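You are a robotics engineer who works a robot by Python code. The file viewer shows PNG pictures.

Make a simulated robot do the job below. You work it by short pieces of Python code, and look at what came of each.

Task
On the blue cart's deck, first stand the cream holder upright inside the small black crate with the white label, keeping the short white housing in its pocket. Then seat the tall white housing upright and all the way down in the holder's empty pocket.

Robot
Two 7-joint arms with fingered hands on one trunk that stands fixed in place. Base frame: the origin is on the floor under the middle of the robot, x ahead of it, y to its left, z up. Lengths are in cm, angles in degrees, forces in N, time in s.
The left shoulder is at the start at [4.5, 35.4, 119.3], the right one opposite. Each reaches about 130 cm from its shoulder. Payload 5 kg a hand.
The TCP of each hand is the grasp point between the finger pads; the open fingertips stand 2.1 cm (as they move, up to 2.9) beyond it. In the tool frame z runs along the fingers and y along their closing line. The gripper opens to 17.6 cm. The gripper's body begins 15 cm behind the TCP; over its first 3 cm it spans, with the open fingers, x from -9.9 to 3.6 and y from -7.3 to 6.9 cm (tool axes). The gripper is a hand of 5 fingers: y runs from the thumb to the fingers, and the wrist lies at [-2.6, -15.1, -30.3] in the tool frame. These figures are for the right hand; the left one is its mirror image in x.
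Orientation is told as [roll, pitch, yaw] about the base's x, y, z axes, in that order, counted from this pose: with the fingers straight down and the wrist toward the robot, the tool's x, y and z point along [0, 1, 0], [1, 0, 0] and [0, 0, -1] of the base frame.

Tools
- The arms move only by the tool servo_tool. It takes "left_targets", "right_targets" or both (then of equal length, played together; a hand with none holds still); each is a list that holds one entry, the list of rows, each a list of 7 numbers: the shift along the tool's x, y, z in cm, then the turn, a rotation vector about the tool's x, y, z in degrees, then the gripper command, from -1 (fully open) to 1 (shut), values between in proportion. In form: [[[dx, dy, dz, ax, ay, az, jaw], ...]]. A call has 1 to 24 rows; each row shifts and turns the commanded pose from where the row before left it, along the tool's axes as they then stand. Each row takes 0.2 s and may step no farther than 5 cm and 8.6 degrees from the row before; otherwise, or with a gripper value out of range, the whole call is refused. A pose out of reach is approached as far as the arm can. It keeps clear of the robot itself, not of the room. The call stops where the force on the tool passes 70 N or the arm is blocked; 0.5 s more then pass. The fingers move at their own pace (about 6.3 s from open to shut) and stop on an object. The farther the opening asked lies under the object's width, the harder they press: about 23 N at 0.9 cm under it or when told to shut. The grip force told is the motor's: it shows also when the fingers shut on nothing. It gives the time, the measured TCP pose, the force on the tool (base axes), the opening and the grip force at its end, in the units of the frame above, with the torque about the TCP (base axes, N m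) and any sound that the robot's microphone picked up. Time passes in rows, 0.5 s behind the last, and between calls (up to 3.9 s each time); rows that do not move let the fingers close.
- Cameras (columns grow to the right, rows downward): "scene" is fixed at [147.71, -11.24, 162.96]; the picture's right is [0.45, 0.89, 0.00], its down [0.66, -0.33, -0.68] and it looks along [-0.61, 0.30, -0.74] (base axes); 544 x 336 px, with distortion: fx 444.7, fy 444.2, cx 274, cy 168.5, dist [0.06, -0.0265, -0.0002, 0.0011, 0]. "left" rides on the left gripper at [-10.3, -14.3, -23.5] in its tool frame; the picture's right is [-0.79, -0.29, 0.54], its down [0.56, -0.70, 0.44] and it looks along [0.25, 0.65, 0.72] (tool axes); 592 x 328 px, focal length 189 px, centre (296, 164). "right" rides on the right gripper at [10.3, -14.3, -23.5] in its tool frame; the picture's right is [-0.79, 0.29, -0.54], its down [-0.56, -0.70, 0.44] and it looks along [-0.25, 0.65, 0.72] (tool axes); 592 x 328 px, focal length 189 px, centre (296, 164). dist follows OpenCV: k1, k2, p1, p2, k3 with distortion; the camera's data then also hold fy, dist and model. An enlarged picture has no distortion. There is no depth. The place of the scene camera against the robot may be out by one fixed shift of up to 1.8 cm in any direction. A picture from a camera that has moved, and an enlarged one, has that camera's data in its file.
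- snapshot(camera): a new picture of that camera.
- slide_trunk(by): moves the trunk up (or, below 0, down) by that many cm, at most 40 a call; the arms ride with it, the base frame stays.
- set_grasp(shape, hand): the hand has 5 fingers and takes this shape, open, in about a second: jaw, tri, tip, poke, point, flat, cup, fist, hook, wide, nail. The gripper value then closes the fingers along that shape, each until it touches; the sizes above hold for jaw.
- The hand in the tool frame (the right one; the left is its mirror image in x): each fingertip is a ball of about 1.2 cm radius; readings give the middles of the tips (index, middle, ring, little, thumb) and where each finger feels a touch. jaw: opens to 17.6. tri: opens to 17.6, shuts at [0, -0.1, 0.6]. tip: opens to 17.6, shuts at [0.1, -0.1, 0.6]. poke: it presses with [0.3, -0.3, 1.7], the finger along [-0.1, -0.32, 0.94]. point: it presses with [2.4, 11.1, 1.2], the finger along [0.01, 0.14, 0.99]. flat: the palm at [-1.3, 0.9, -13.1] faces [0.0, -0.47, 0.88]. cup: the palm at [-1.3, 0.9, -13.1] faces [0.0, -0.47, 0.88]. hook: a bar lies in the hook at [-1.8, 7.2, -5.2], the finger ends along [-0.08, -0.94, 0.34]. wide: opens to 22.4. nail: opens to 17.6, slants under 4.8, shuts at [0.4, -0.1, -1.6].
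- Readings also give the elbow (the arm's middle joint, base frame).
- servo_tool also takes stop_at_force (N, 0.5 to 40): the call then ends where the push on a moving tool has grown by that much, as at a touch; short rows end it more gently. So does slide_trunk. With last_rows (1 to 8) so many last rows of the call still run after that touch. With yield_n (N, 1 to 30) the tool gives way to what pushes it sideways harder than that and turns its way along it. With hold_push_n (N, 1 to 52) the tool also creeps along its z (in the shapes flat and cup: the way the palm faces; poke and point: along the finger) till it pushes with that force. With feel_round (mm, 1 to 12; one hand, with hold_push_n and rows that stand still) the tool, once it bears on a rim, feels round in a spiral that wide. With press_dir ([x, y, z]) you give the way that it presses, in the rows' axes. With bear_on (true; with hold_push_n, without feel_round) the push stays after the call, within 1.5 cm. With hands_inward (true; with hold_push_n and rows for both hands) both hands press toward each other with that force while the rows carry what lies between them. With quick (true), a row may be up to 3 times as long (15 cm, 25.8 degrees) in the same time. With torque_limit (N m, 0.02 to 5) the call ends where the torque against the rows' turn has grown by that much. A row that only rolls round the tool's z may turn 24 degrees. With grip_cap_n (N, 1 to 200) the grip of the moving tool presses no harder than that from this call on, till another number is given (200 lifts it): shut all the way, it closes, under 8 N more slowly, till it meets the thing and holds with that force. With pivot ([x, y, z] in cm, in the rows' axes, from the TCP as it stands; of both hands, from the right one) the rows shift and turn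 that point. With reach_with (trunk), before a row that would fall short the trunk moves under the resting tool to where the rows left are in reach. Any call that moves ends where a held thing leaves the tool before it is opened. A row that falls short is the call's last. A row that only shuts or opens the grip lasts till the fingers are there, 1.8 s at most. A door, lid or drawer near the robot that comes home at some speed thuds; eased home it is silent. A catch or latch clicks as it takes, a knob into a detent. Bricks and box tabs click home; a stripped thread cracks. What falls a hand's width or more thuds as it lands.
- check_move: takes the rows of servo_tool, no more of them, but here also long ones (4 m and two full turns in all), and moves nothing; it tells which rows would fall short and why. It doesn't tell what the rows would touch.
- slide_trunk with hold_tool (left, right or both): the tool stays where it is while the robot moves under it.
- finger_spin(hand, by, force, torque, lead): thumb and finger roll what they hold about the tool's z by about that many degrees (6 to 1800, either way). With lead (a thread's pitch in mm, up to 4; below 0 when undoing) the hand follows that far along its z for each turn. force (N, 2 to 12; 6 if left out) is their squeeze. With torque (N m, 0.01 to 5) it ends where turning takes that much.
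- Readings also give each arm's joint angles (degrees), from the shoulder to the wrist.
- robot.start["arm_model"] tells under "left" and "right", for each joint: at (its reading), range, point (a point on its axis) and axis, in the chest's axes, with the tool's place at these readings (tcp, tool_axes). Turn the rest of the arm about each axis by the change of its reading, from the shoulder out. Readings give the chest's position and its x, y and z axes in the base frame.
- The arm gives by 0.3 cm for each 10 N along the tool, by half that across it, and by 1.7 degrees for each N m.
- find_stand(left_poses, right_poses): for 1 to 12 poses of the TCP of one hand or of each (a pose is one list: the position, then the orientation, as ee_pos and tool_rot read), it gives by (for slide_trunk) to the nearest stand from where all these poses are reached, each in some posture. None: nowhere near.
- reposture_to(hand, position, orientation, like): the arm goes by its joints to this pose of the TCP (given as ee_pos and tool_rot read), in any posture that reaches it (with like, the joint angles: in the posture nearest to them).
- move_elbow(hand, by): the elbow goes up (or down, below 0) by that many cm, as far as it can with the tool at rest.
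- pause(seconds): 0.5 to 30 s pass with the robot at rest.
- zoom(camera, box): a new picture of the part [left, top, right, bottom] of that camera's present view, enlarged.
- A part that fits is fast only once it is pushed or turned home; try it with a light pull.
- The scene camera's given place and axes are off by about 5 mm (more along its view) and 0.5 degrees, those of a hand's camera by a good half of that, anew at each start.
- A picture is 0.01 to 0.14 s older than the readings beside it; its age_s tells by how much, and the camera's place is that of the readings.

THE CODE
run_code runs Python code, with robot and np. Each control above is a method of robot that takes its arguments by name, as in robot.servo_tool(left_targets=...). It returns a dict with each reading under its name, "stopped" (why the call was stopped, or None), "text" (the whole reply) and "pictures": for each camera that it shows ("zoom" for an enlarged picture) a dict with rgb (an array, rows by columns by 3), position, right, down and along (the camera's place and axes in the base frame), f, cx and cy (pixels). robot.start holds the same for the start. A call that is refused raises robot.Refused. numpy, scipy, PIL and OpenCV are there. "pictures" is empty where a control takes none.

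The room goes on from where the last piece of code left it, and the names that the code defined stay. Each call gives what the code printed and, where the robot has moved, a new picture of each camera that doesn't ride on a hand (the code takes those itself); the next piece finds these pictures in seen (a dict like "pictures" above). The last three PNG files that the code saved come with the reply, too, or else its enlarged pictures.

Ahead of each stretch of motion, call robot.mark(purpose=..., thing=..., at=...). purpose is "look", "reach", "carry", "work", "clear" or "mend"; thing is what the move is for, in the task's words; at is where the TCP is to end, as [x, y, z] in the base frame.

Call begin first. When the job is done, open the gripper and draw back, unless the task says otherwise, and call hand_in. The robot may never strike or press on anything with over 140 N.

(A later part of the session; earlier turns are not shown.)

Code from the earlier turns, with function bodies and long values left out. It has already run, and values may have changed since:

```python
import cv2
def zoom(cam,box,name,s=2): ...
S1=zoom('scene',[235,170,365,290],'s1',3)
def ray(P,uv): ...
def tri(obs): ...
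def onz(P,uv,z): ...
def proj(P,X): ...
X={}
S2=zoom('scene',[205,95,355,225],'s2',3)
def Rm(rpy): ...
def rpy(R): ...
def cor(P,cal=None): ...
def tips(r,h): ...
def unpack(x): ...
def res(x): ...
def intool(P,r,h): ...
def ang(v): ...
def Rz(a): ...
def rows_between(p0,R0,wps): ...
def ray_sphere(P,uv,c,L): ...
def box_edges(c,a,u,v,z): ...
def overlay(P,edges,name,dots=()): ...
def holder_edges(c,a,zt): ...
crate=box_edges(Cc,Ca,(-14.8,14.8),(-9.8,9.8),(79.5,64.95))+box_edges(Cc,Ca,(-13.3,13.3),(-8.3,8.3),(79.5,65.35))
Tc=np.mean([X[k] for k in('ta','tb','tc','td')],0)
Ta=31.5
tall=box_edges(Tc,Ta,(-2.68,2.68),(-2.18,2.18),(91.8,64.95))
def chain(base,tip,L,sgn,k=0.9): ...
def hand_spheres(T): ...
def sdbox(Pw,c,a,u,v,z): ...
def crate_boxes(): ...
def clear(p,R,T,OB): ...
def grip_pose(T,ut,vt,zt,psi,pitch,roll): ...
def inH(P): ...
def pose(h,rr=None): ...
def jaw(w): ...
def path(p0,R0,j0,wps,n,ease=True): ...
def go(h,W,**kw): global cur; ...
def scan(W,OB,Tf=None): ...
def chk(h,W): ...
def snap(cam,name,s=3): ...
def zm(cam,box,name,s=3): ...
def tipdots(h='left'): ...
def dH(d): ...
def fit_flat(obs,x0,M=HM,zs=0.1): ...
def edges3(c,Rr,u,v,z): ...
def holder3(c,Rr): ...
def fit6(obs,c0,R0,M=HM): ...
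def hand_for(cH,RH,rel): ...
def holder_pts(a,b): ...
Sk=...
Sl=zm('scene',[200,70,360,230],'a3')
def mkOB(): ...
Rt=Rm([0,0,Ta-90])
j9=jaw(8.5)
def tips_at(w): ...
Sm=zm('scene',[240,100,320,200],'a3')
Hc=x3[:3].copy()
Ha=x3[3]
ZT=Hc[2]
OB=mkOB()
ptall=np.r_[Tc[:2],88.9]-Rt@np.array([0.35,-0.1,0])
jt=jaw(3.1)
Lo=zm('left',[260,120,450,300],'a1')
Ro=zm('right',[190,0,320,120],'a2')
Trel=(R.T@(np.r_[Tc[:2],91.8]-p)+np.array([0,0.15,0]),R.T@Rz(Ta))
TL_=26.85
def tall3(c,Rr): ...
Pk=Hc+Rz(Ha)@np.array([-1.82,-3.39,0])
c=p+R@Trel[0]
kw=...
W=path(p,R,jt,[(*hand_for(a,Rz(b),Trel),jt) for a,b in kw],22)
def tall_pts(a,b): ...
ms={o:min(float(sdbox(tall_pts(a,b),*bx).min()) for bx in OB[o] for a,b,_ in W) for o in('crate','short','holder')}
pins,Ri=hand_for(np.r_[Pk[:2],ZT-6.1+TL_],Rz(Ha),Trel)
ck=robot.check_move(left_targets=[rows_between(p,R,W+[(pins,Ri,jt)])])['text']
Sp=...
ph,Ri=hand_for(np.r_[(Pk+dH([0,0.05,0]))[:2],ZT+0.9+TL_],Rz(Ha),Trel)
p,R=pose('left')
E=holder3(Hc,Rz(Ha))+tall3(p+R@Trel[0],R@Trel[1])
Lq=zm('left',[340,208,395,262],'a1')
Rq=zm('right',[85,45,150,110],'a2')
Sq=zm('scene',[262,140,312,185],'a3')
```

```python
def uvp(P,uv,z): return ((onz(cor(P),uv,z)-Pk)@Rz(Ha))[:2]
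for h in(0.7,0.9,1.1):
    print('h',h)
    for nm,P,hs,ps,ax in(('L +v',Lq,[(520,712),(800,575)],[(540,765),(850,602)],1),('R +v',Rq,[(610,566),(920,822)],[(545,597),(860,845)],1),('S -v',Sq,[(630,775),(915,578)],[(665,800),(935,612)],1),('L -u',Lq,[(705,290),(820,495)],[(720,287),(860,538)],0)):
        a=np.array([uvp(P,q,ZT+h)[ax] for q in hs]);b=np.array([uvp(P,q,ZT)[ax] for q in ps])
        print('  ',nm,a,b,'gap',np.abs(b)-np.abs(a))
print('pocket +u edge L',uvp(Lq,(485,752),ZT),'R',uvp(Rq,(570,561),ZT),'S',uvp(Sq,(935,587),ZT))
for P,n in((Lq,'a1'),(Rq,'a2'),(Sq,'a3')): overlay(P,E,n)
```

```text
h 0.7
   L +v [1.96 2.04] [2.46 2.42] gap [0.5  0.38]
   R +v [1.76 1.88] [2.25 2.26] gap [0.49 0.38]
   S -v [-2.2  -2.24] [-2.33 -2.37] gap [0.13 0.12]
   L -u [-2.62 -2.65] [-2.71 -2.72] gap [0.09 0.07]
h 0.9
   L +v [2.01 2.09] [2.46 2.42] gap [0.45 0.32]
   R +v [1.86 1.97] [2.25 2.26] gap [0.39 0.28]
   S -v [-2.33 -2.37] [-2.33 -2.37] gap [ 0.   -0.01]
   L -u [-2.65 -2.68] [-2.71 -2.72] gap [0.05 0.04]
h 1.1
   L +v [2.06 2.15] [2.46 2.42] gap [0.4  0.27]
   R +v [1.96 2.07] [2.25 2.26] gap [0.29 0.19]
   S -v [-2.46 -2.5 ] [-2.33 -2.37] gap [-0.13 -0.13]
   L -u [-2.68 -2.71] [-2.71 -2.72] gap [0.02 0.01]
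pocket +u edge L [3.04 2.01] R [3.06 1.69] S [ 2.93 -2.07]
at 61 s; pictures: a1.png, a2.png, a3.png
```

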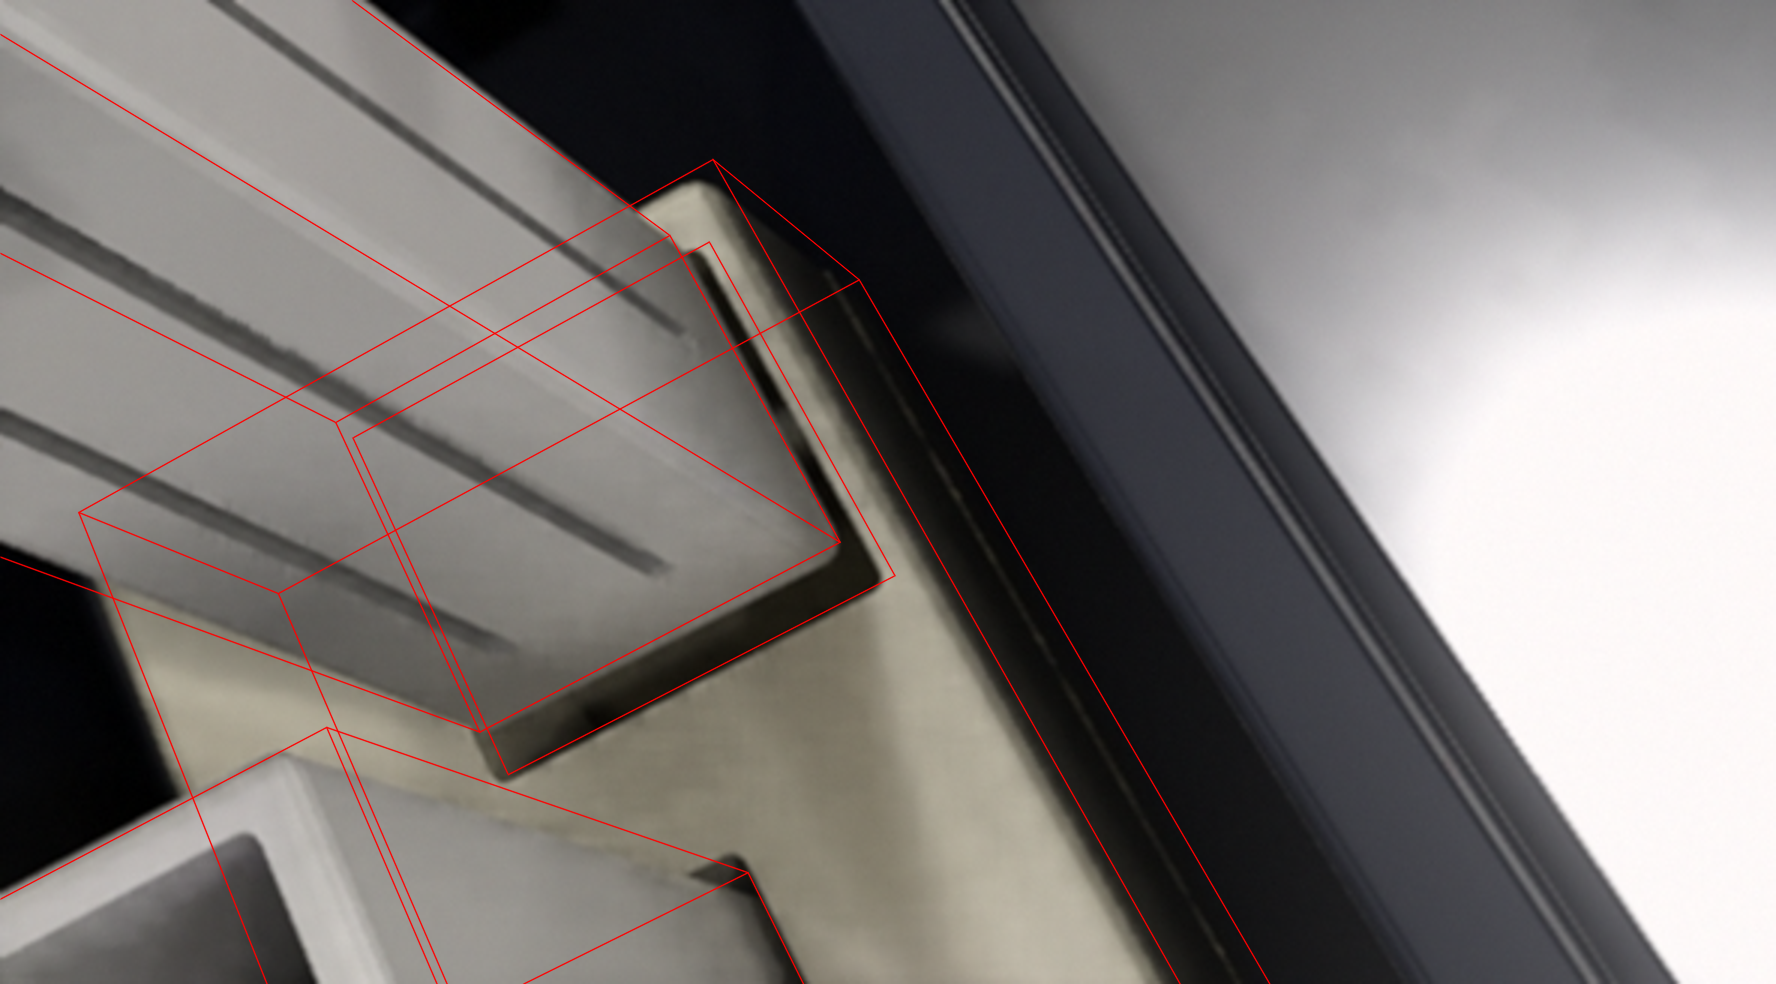

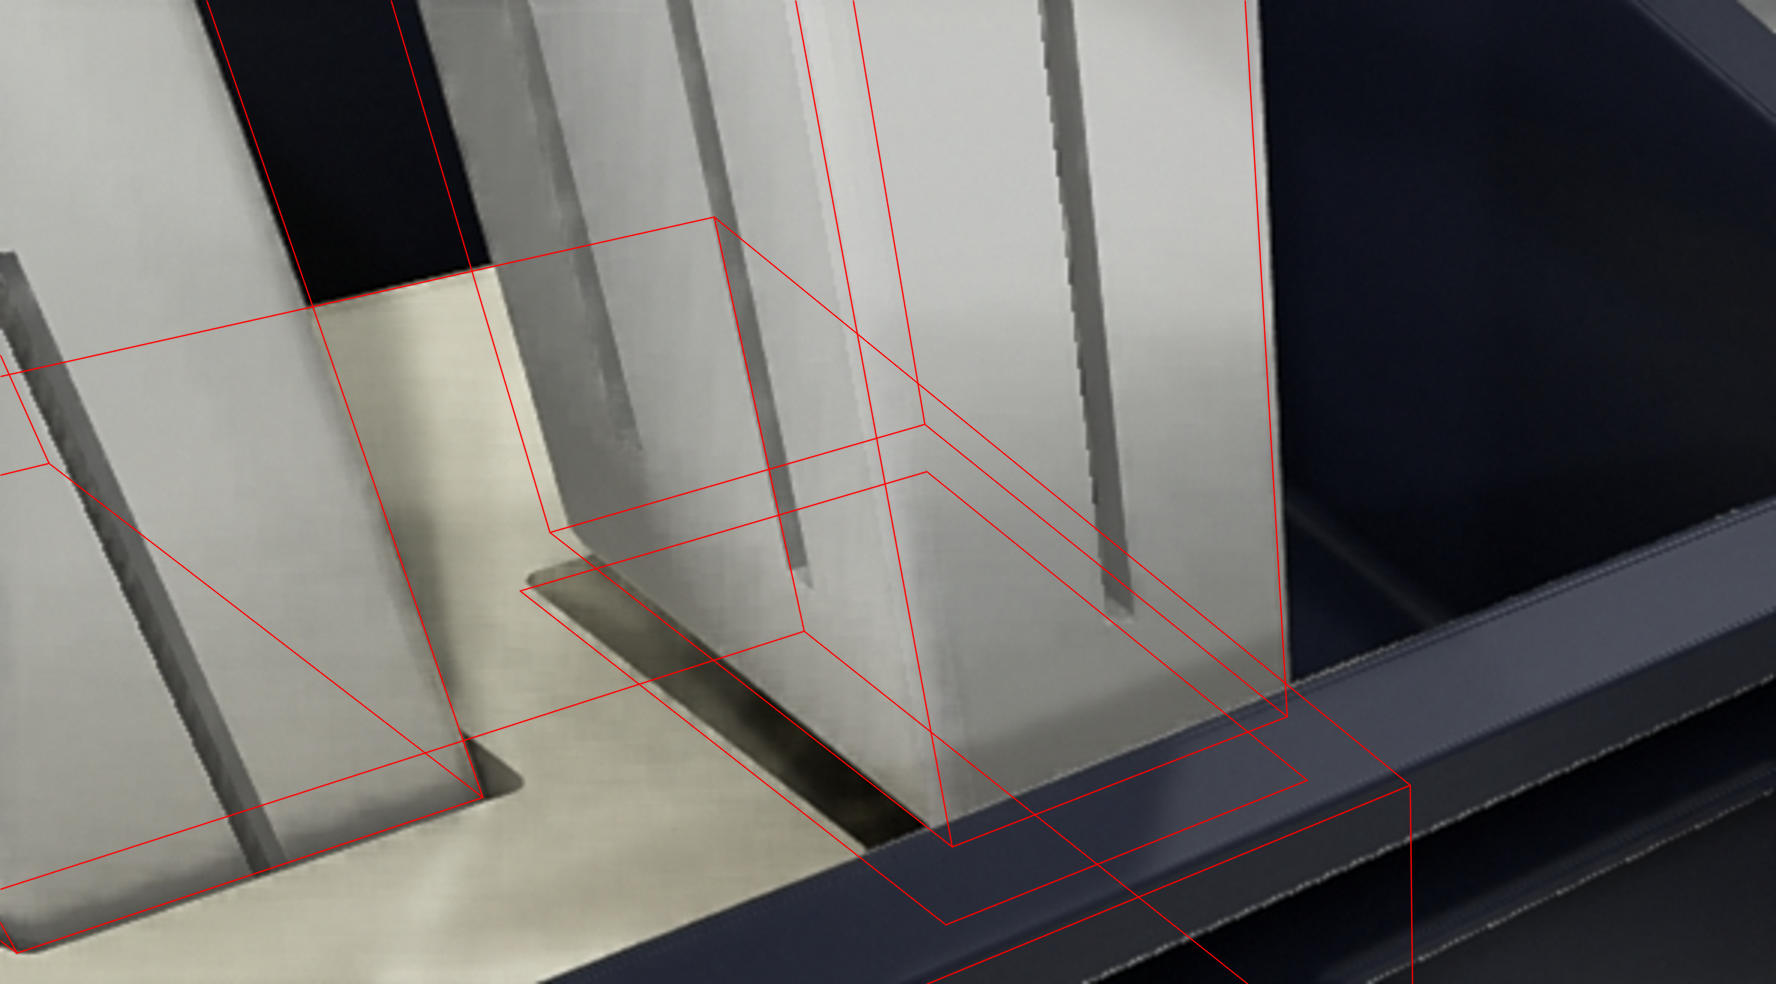

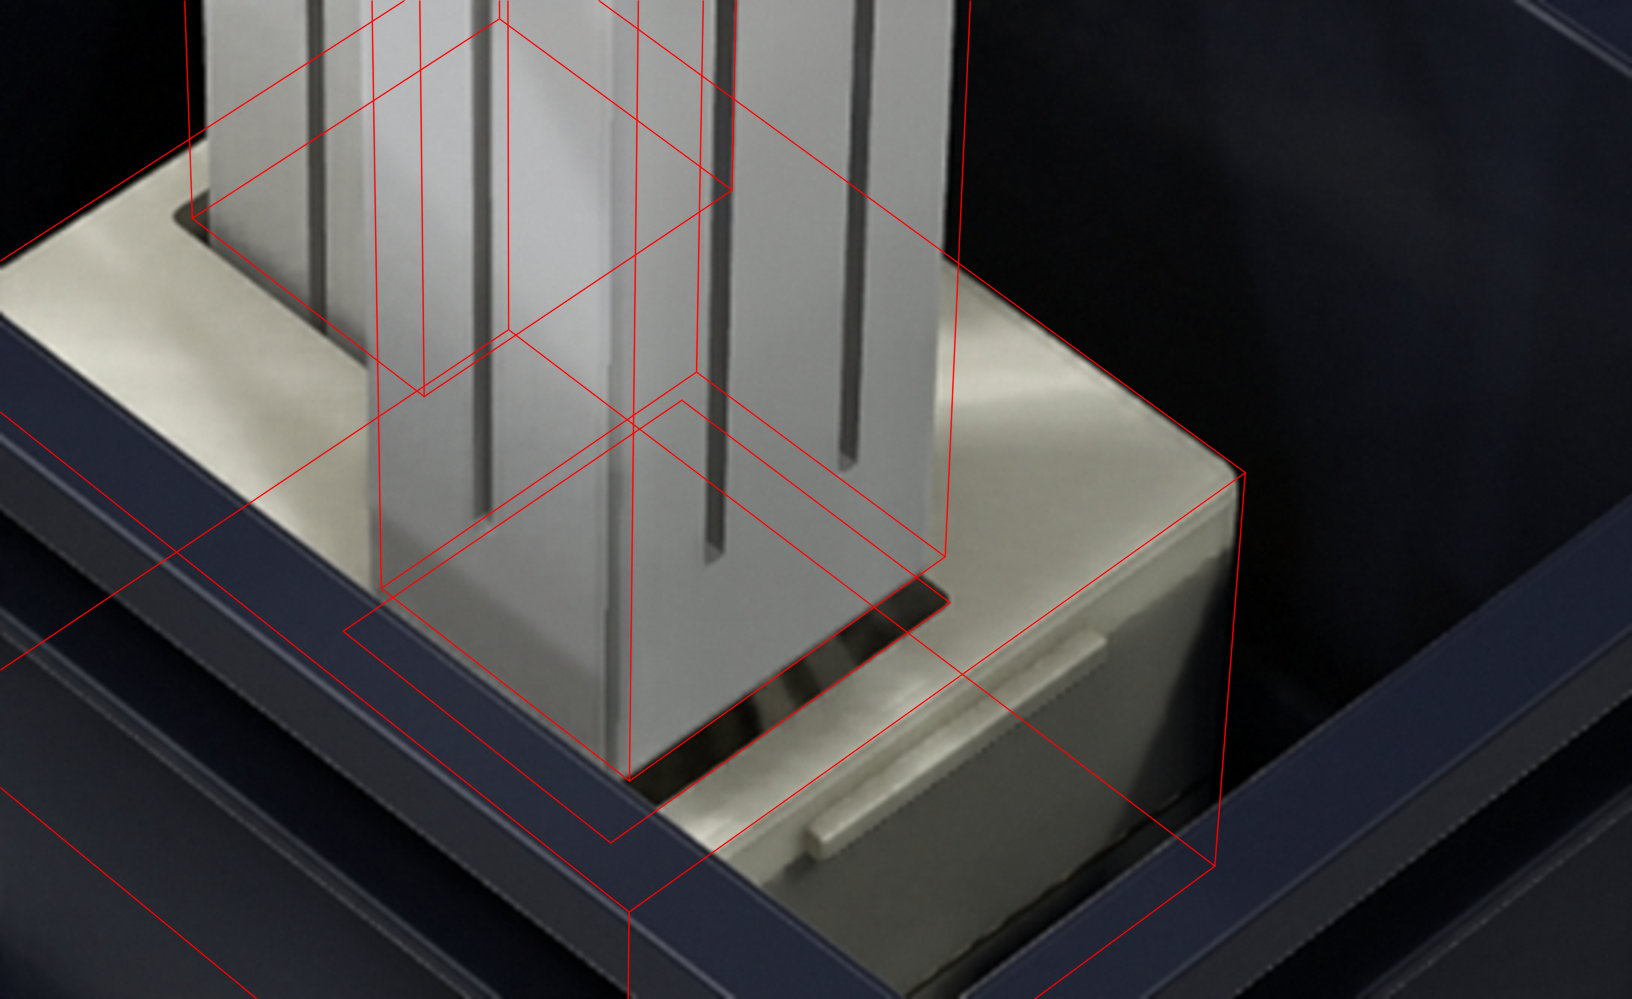

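```python
p,R=pose('left');R2_=Rz(0.7)@R;d=dH([0.15,0.17,0])
ds=[0.15,0.3,0.5,0.75,1.0,1.3,1.7,2.2,2.7,3.2,3.7,4.2,4.7,5.2,5.7,6.1,6.45,6.7,6.9,7.1,7.3,7.5,7.7]
robot.mark(purpose='work',thing='tall white housing',at=[float(x) for x in p+d-[0,0,7]])
r21=go('left',[(p+d-[0,0,z],R2_,jt) for z in ds],stop_at_force=5)
p,R=pose('left');E=holder3(Hc,Rz(Ha))+tall3(p+R@Trel[0],R@Trel[1])
print('foot rel pocket',(p+R@(Trel[0]+Trel[1]@np.array([0,0,-TL_]))-Pk)@Rz(Ha))
Lr=zm('left',[285,165,400,275],'a1');overlay(Lr,E,'a1')
Rr2=zm('right',[85,45,150,110],'a2')
Sr=zm('scene',[240,80,330,195],'a3');overlay(Sr,E,'a3')
```

```text
stopped: stopped in row 22 (left hand): the force on the tool changed by as much as was asked; the commanded pose now lies on the row's line, as far along as the tool got
time_s: 65.5
left_ee_pos: [73.51, 26.28, 91.07]
left_tool_rot: [-0.3, 0.0, 18.3]
left_wrist_force: [1.0, -1.0, 0.6]
left_wrist_torque: [0.0, -0.01, -0.01]
left_grip_width: 3.89
left_gripper_force: 19.4
left_shape: jaw
left_fingertips: [[-1.14, 3.08, 0.67], [1.85, 3.22, 0.69], [4.76, 2.71, -0.03], [7.45, 2.99, -2.26], [-0.06, -3.42, 0.48]]
left_touch: [[-1.07, 2.23, 0.67], [1.9, 2.23, 0.73], -, -, [-0.12, -2.38, 0.42]]
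left_joint angles: [102.6, 45.2, -94.4, 121.8, 56.7, -90.6, 95.2]
left_elbow: [41.99, 68.22, 123.69]
left joints allow a turn about the tool's z of: [240.0, -90.0]
trunk travel left (down, up): [-35.3, 44.8]
chest position: [4.24, -0.02, 119.45]
stopped in row 22 (left hand): the force on the tool changed by as much as was asked; the commanded pose now lies on the row's line, as far along as the tool got
foot rel pocket [-0.04 -0.13 -5.95]
at 65 s; pictures: scene, a1.png, a2.png, a3.png
```

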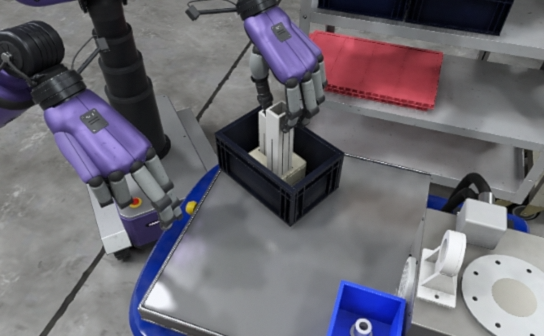

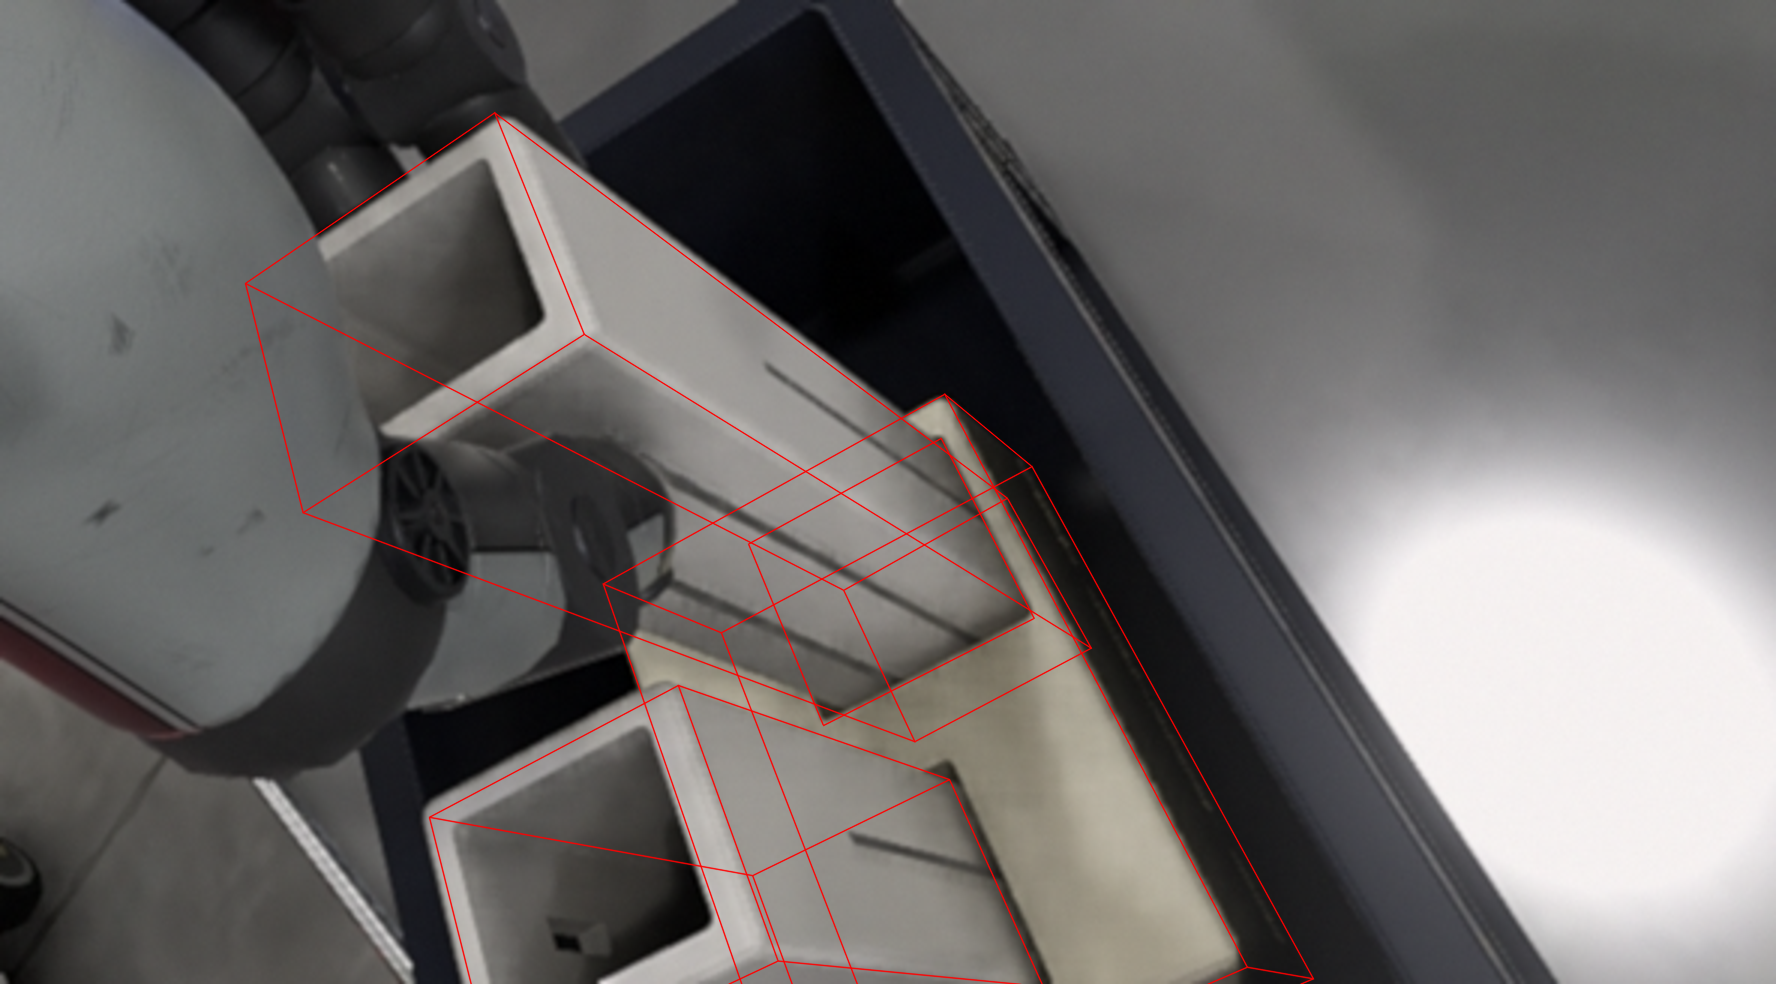

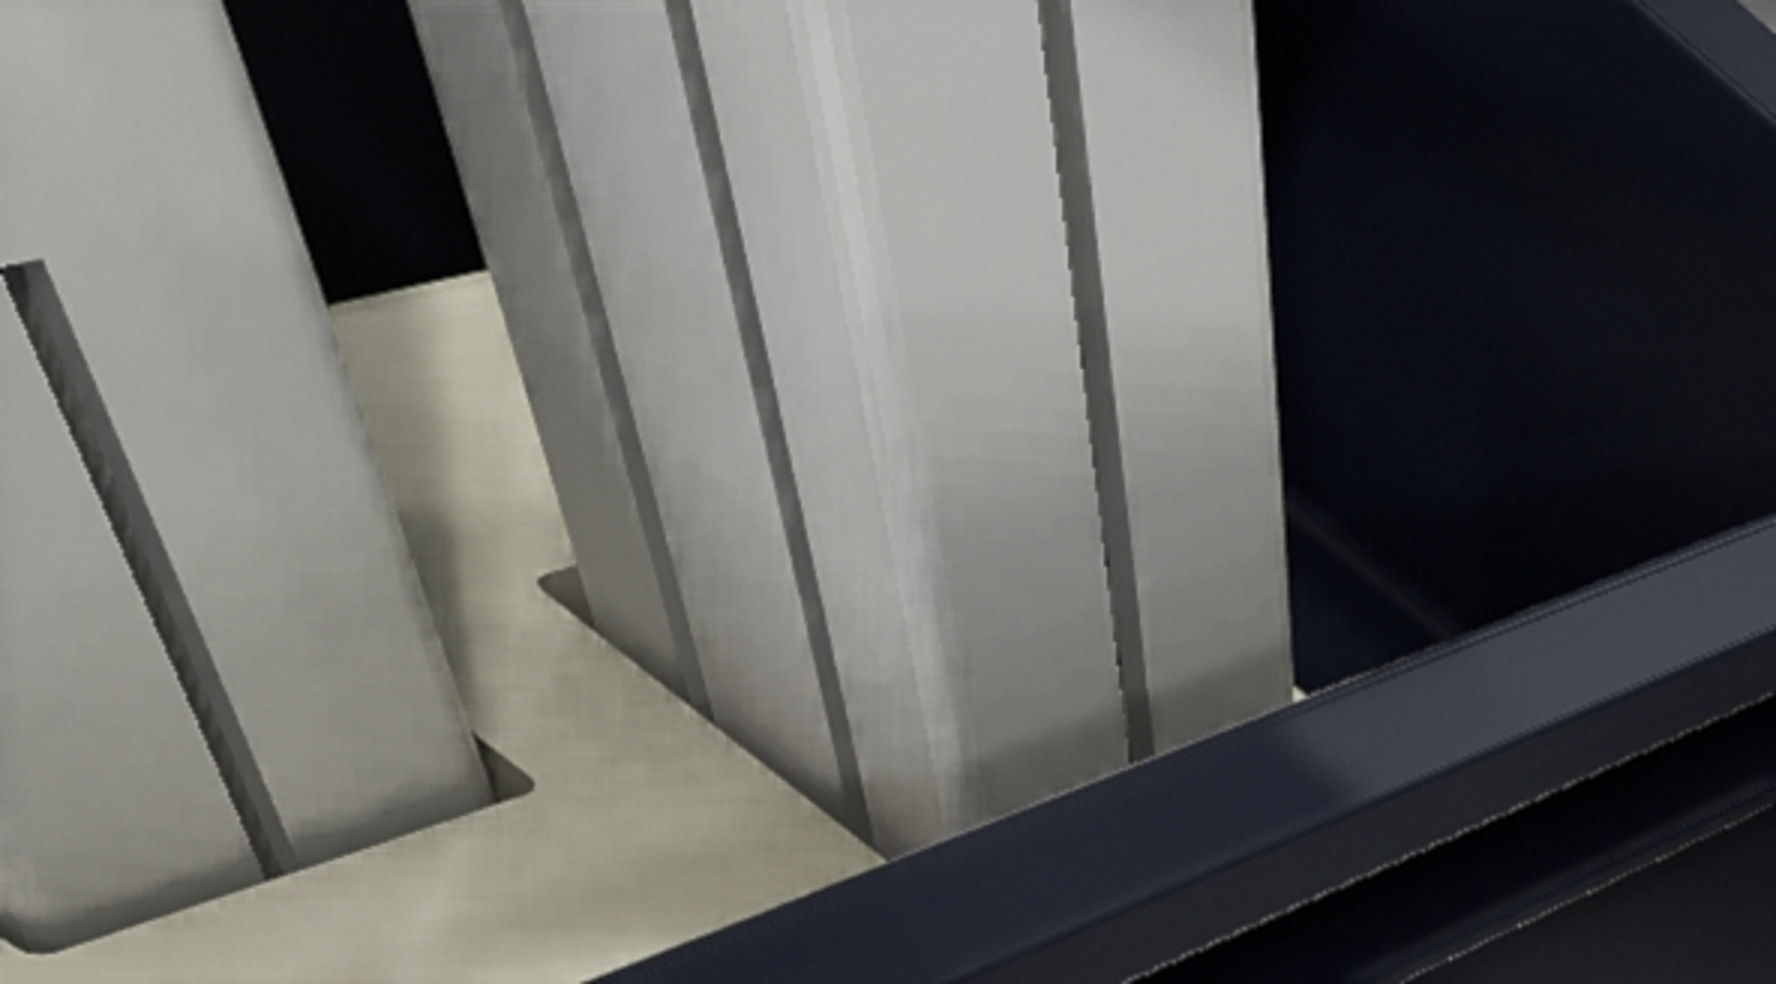

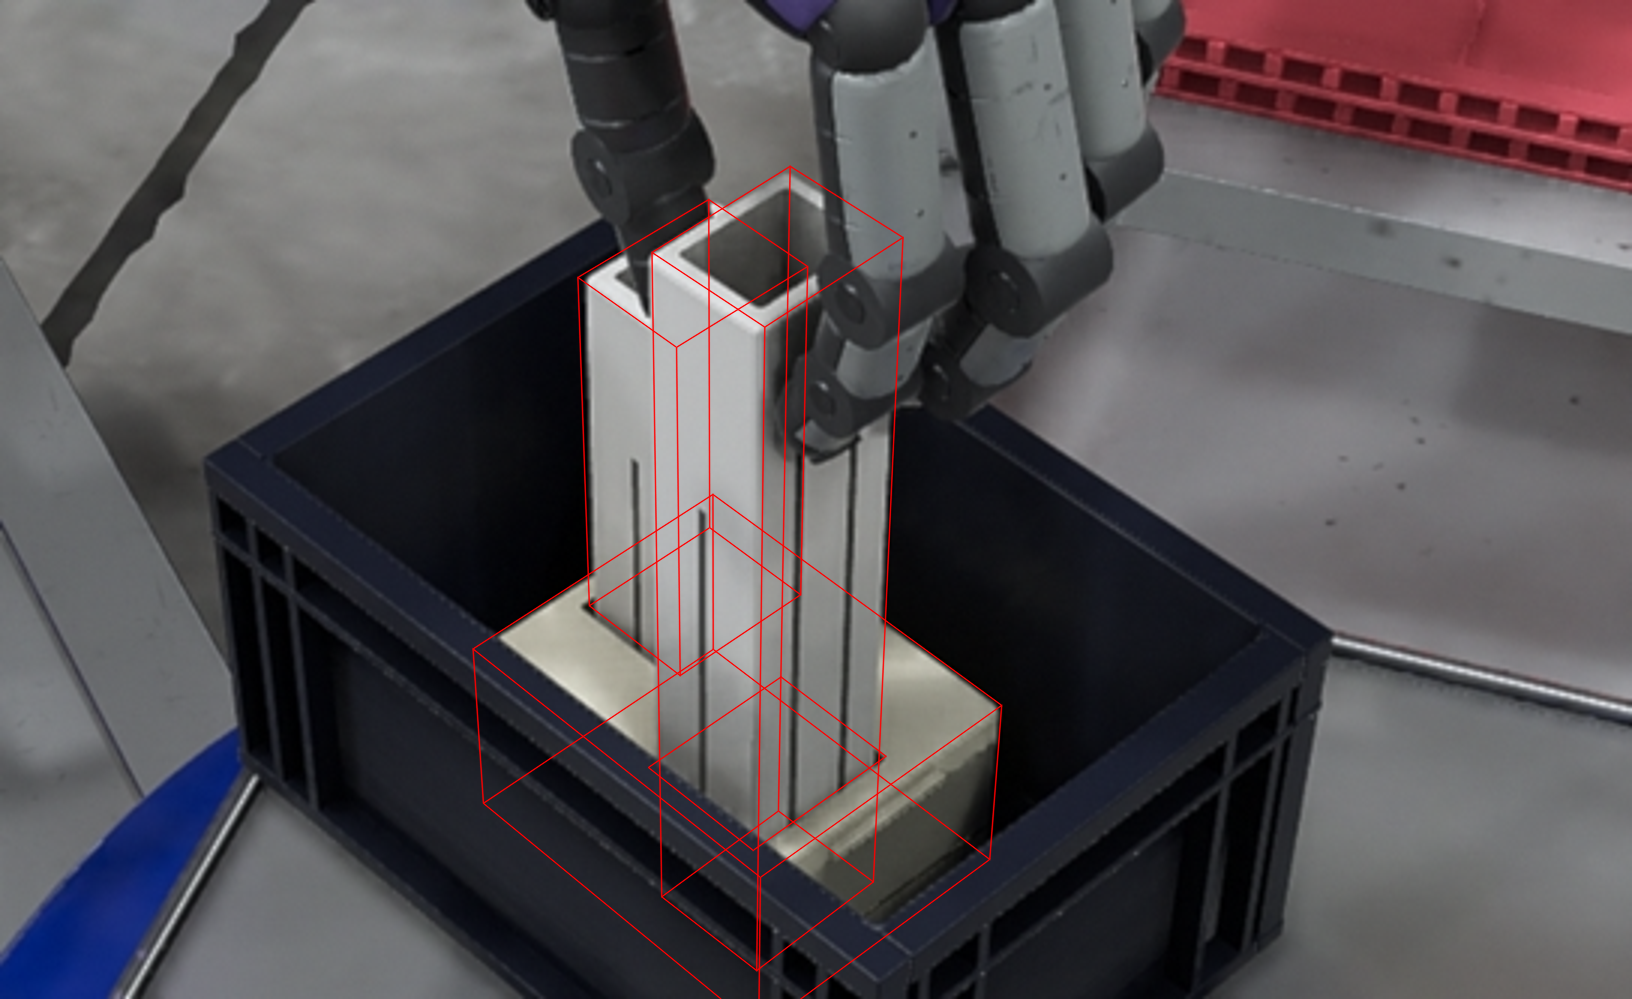

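```python
Ss=zm('scene',[205,95,355,225],'a1')
def warp_to(P,Q):
    k=Q['f']/P['f'];M=np.array([[k,0,Q['cx']-k*P['cx']+0.5*k-0.5],[0,k,Q['cy']-k*P['cy']+0.5*k-0.5]])
    return cv2.warpAffine(P['rgb'],M,(Q['rgb'].shape[1],Q['rgb'].shape[0]),flags=cv2.INTER_CUBIC)
def gr(a): return np.sqrt(cv2.cvtColor(a,cv2.COLOR_RGB2GRAY).astype(np.float32))
def shift(A,B,uv,h=14,m=6):
    x,y=int(uv[0]/3),int(uv[1]/3);f=lambda I:cv2.resize(I,None,fx=5,fy=5,interpolation=cv2.INTER_CUBIC)
    t=f(A[y-h:y+h,x-h:x+h]);w=f(B[y-h-m:y+h+m,x-h-m:x+h+m]);res=cv2.matchTemplate(w,t,cv2.TM_CCOEFF_NORMED);_,v,_,l=cv2.minMaxLoc(res)
    return (np.array(l)/5-m).round(1).tolist(),round(v,2)
A=gr(S2['rgb'])
for n,P in(('hover',Sk),('touch',Sl),('placed',Sm),('tall hover',Sp),('in',Sr),('now',Ss)):
    B=gr(warp_to(P,S2));print(n,[shift(A,B,uv) for uv in((335,310),(1270,455),(420,600),(680,800),(150,860))])
overlay(Ss,crate,'a1')
Rs=zm('right',[0,40,220,220],'a2');overlay(Rs,crate,'a2')
Ls=snap('left','a3');overlay(Ls,crate,'a3')
```

```text
hover [([0.0, 0.2], 0.96), ([-0.2, 0.0], 0.97), ([0.2, 0.2], 0.98), ([-5.0, -4.2], 0.93), ([0.2, 0.0], 0.98)]
touch [([0.2, 0.0], 0.96), ([0.0, -0.2], 0.98), ([0.0, 0.0], 0.99), ([-1.2, -1.2], 0.93), ([0.2, 0.0], 0.98)]
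placed [([0.4, -1.0], 0.98), ([0.0, -1.2], 0.97), ([0.0, -0.4], 0.99), ([-6.0, -6.0], -0.0), ([6.0, -1.4], 0.16)]
tall hover [([0.2, -0.8], 0.99), ([-0.2, -1.0], 0.99), ([0.0, -0.2], 0.99), ([-6.0, -6.0], 0.01), ([-6.0, -1.4], 0.17)]
in [([0.0, 0.0], 0.98), ([-0.2, 0.0], 0.98), ([0.0, 0.0], 0.99), ([5.6, 3.4], 0.02), ([-6.0, -6.0], 0.0)]
now [([0.0, 0.0], 0.98), ([-0.2, 0.0], 0.98), ([0.0, 0.0], 0.99), ([5.0, 4.0], 0.93), ([0.0, 0.0], 0.99)]
at 65 s; pictures: a1.png, a2.png, a3.png
```

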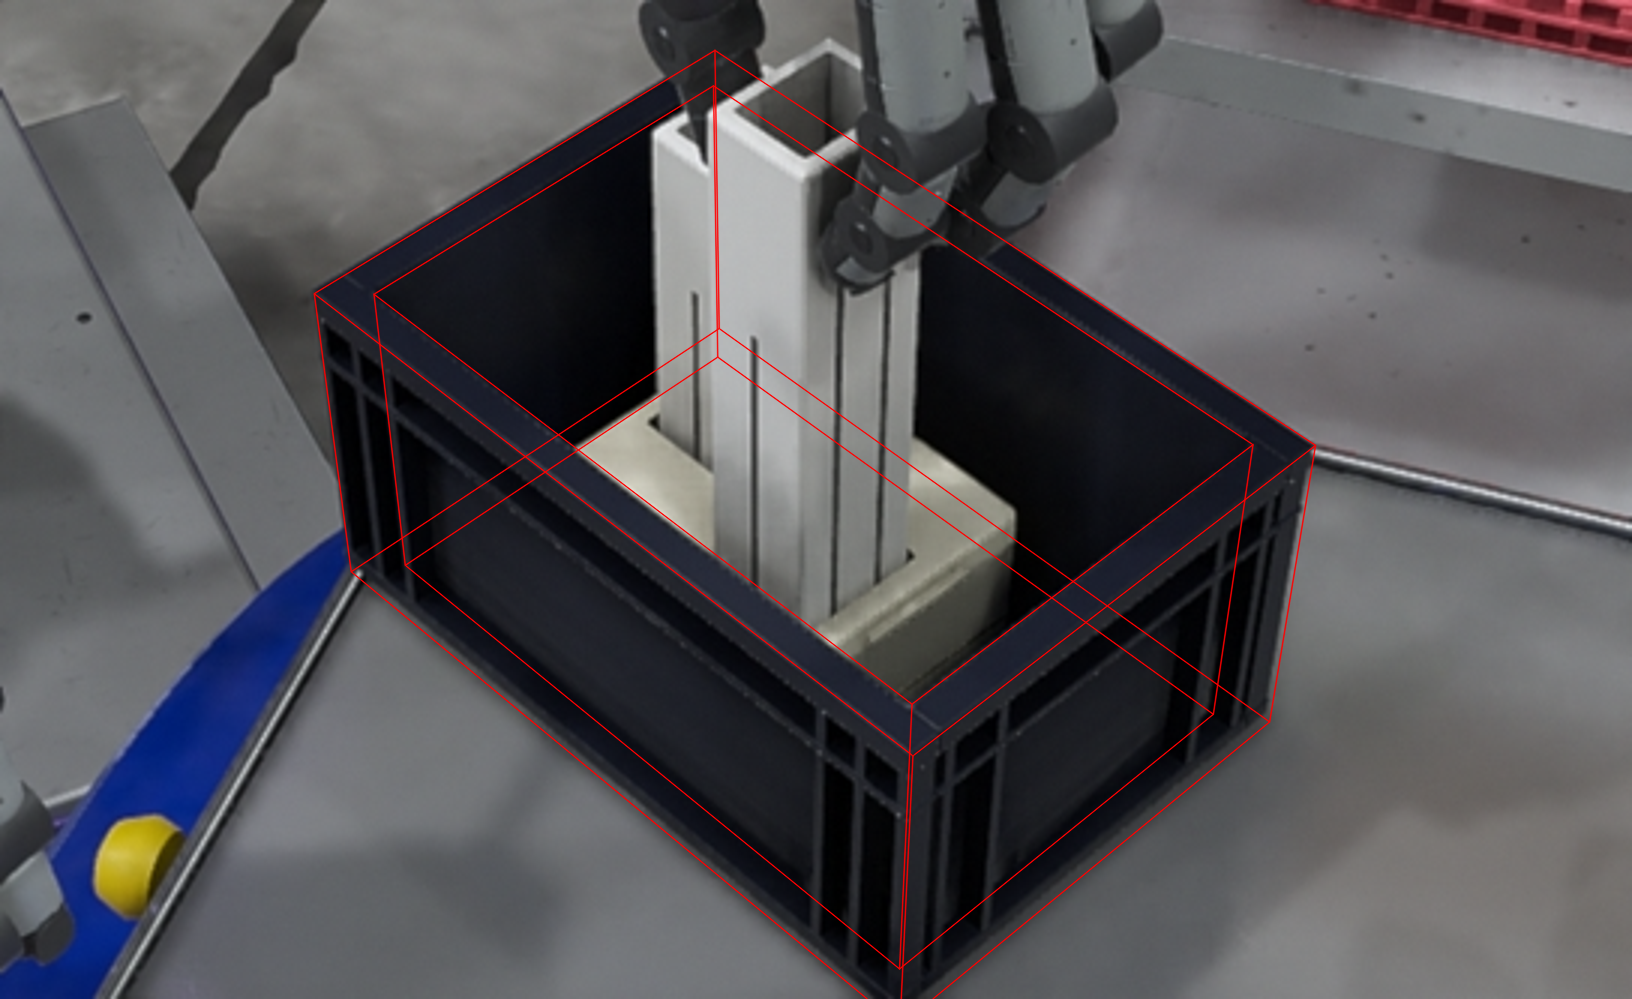

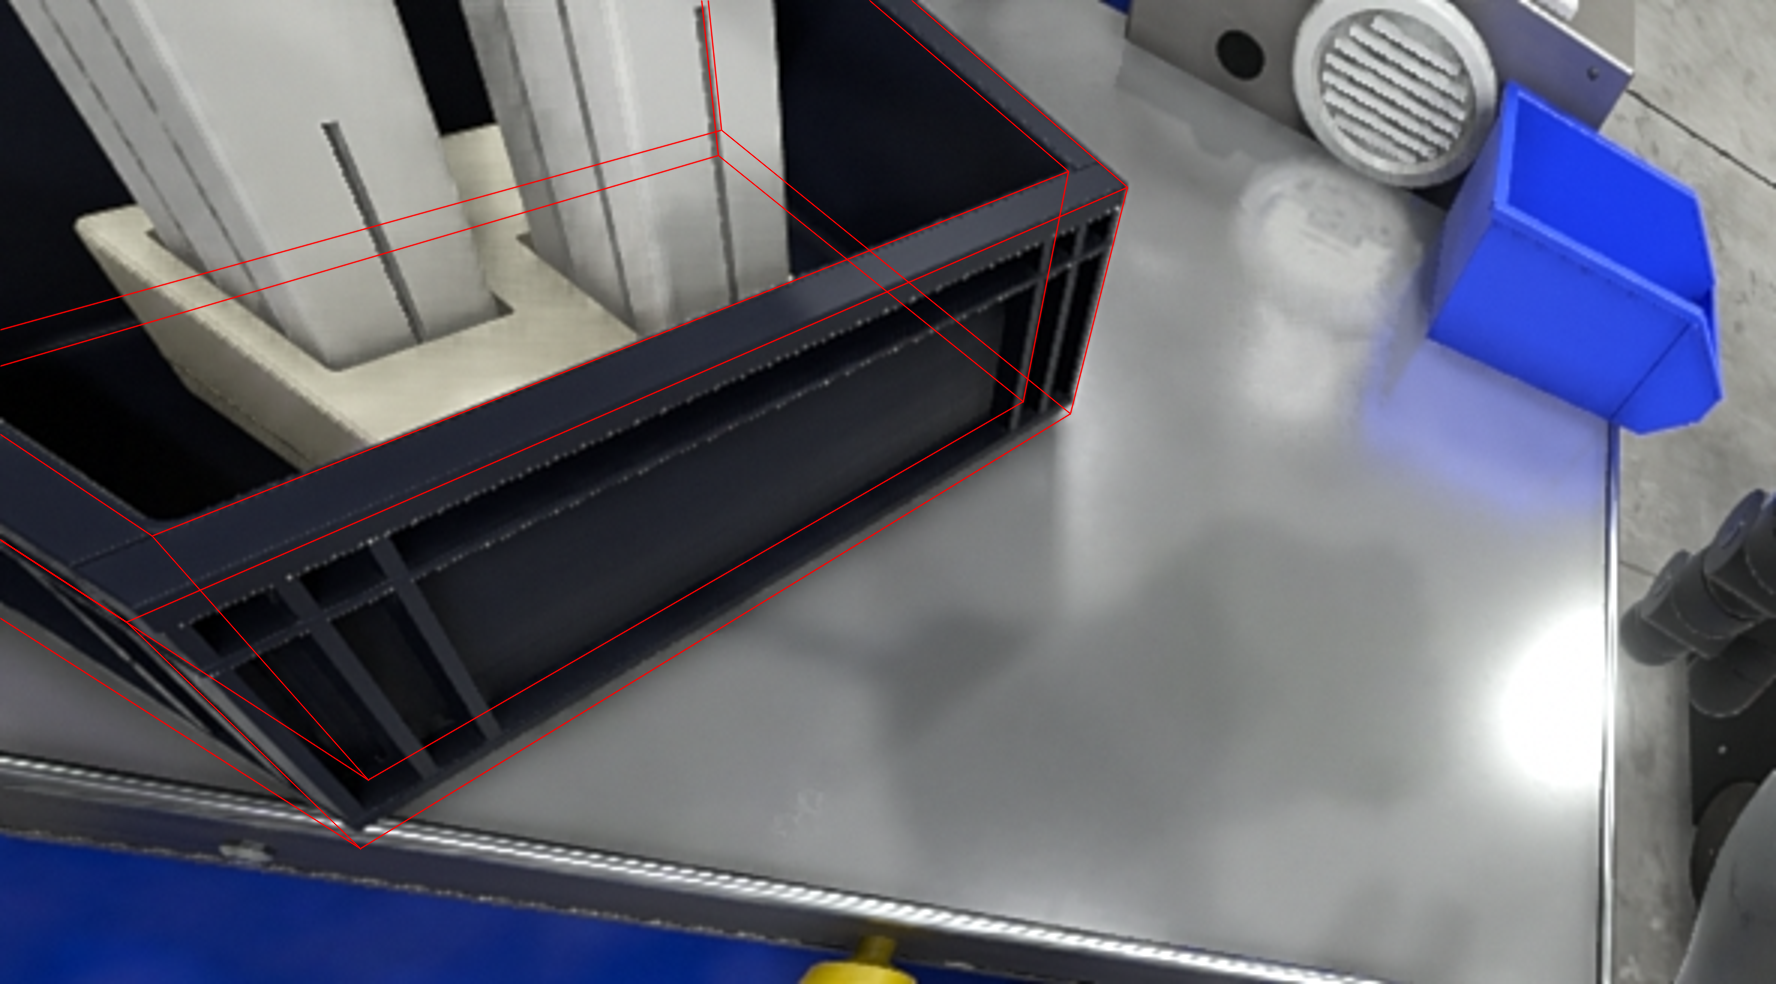

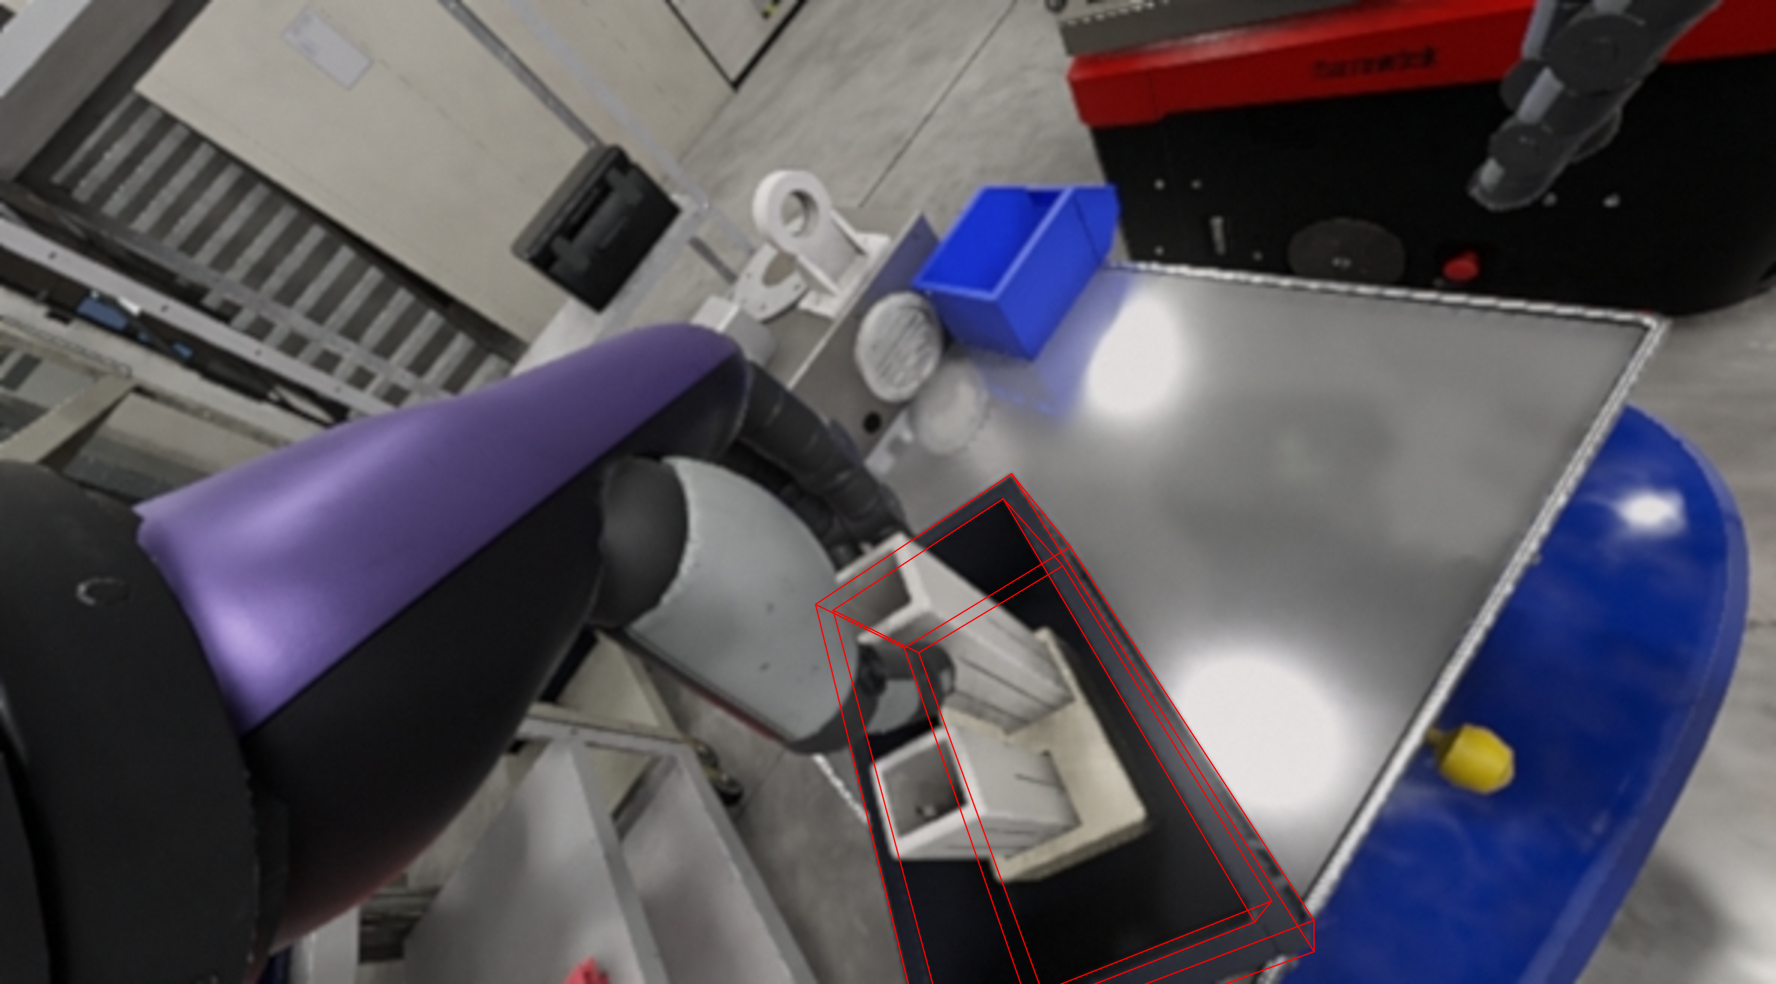

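```python
p,R=pose('left')
pe=np.array([75,38,104.])
robot.mark(purpose='clear',thing='tall white housing',at=[float(x) for x in pe])
r22=go('left',[(p,R,jaw(7.5))])
if 'left_touch' not in r22['text']:
    p,R=pose('left')
    W=path(p,R,jaw(7.5),[(p+[0,0.2,6.5],R,jaw(11)),(pe,Rm([0,0,10]),jaw(15))],11)
    r23=go('left',W)
Lt=zm('left',[340,130,520,290],'a1')
Rt_=zm('right',[0,0,210,130],'a2')
St=zm('scene',[240,85,330,195],'a3')
print('pocket floor',tri([(cor(S1),(495,652)),(dict(position=X['pA'],along=np.array([0,0,-1.]),right=np.zeros(3),down=np.zeros(3),f=1,cx=0,cy=0),(0,0))])[0][2]-X['pA'][2])
```

```text
stopped: None
time_s: 66.8
left_ee_pos: [73.47, 26.23, 91.02]
left_tool_rot: [-0.3, -0.1, 18.2]
left_wrist_force: [0.0, 0.2, -0.7]
left_mean force: [0.05, 0.1, 0.24]
left_wrist_torque: [0.01, -0.01, 0.01]
left_grip_width: 7.16
left_gripper_force: 0.1
left_shape: jaw
left_fingertips: [[-1.06, 4.98, 0.67], [1.95, 5.0, 0.7], [4.83, 5.06, 0.0], [7.36, 5.37, -2.26], [0.03, -5.08, 0.46]]
left_joint angles: [102.6, 45.1, -94.5, 121.9, 56.7, -90.7, 95.3]
left_elbow: [41.99, 68.22, 123.69]
left joints allow a turn about the tool's z of: [240.0, -90.0]
trunk travel left (down, up): [-35.3, 44.8]
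chest position: [4.25, -0.02, 119.45]
stopped: stopped in row 11 (left hand): the arm was blocked (forearm on something outside); the commanded pose is now the measured one
time_s: 69.3
left_ee_pos: [74.6, 35.02, 103.47]
left_tool_rot: [-0.2, 0.3, 11.8]
left_wrist_force: [-0.8, 0.9, 0.0]
left_wrist_torque: [-0.09, 0.0, 0.05]
left_grip_width: 14.83
left_gripper_force: 0.0
left_shape: jaw
left_fingertips: [[-1.06, 8.75, 0.68], [2.0, 8.77, 0.75], [4.84, 8.8, 0.13], [7.52, 8.87, -2.72], [-0.07, -8.83, 0.54]]
left_joint angles: [110.4, 55.3, -88.1, 118.9, 68.0, -88.1, 74.6]
left_elbow: [34.84, 74.27, 127.47]
left joints allow a turn about the tool's z of: [220.0, -130.0]
the left forearm leant on something, up to 55 N
trunk travel left (down, up): [-35.2, 44.9]
chest position: [4.28, 0.08, 119.37]
hardest press of base, trunk or arm so far: 34 N
stops so far: 1
stopped in row 11 (left hand): the arm was blocked (forearm on something outside); the commanded pose is now the measured one
pocket floor -6.039825785573797
at 69 s; hardest press of base, trunk or arm so far: 34 N; pictures: scene, a1.png, a2.png, a3.png
```

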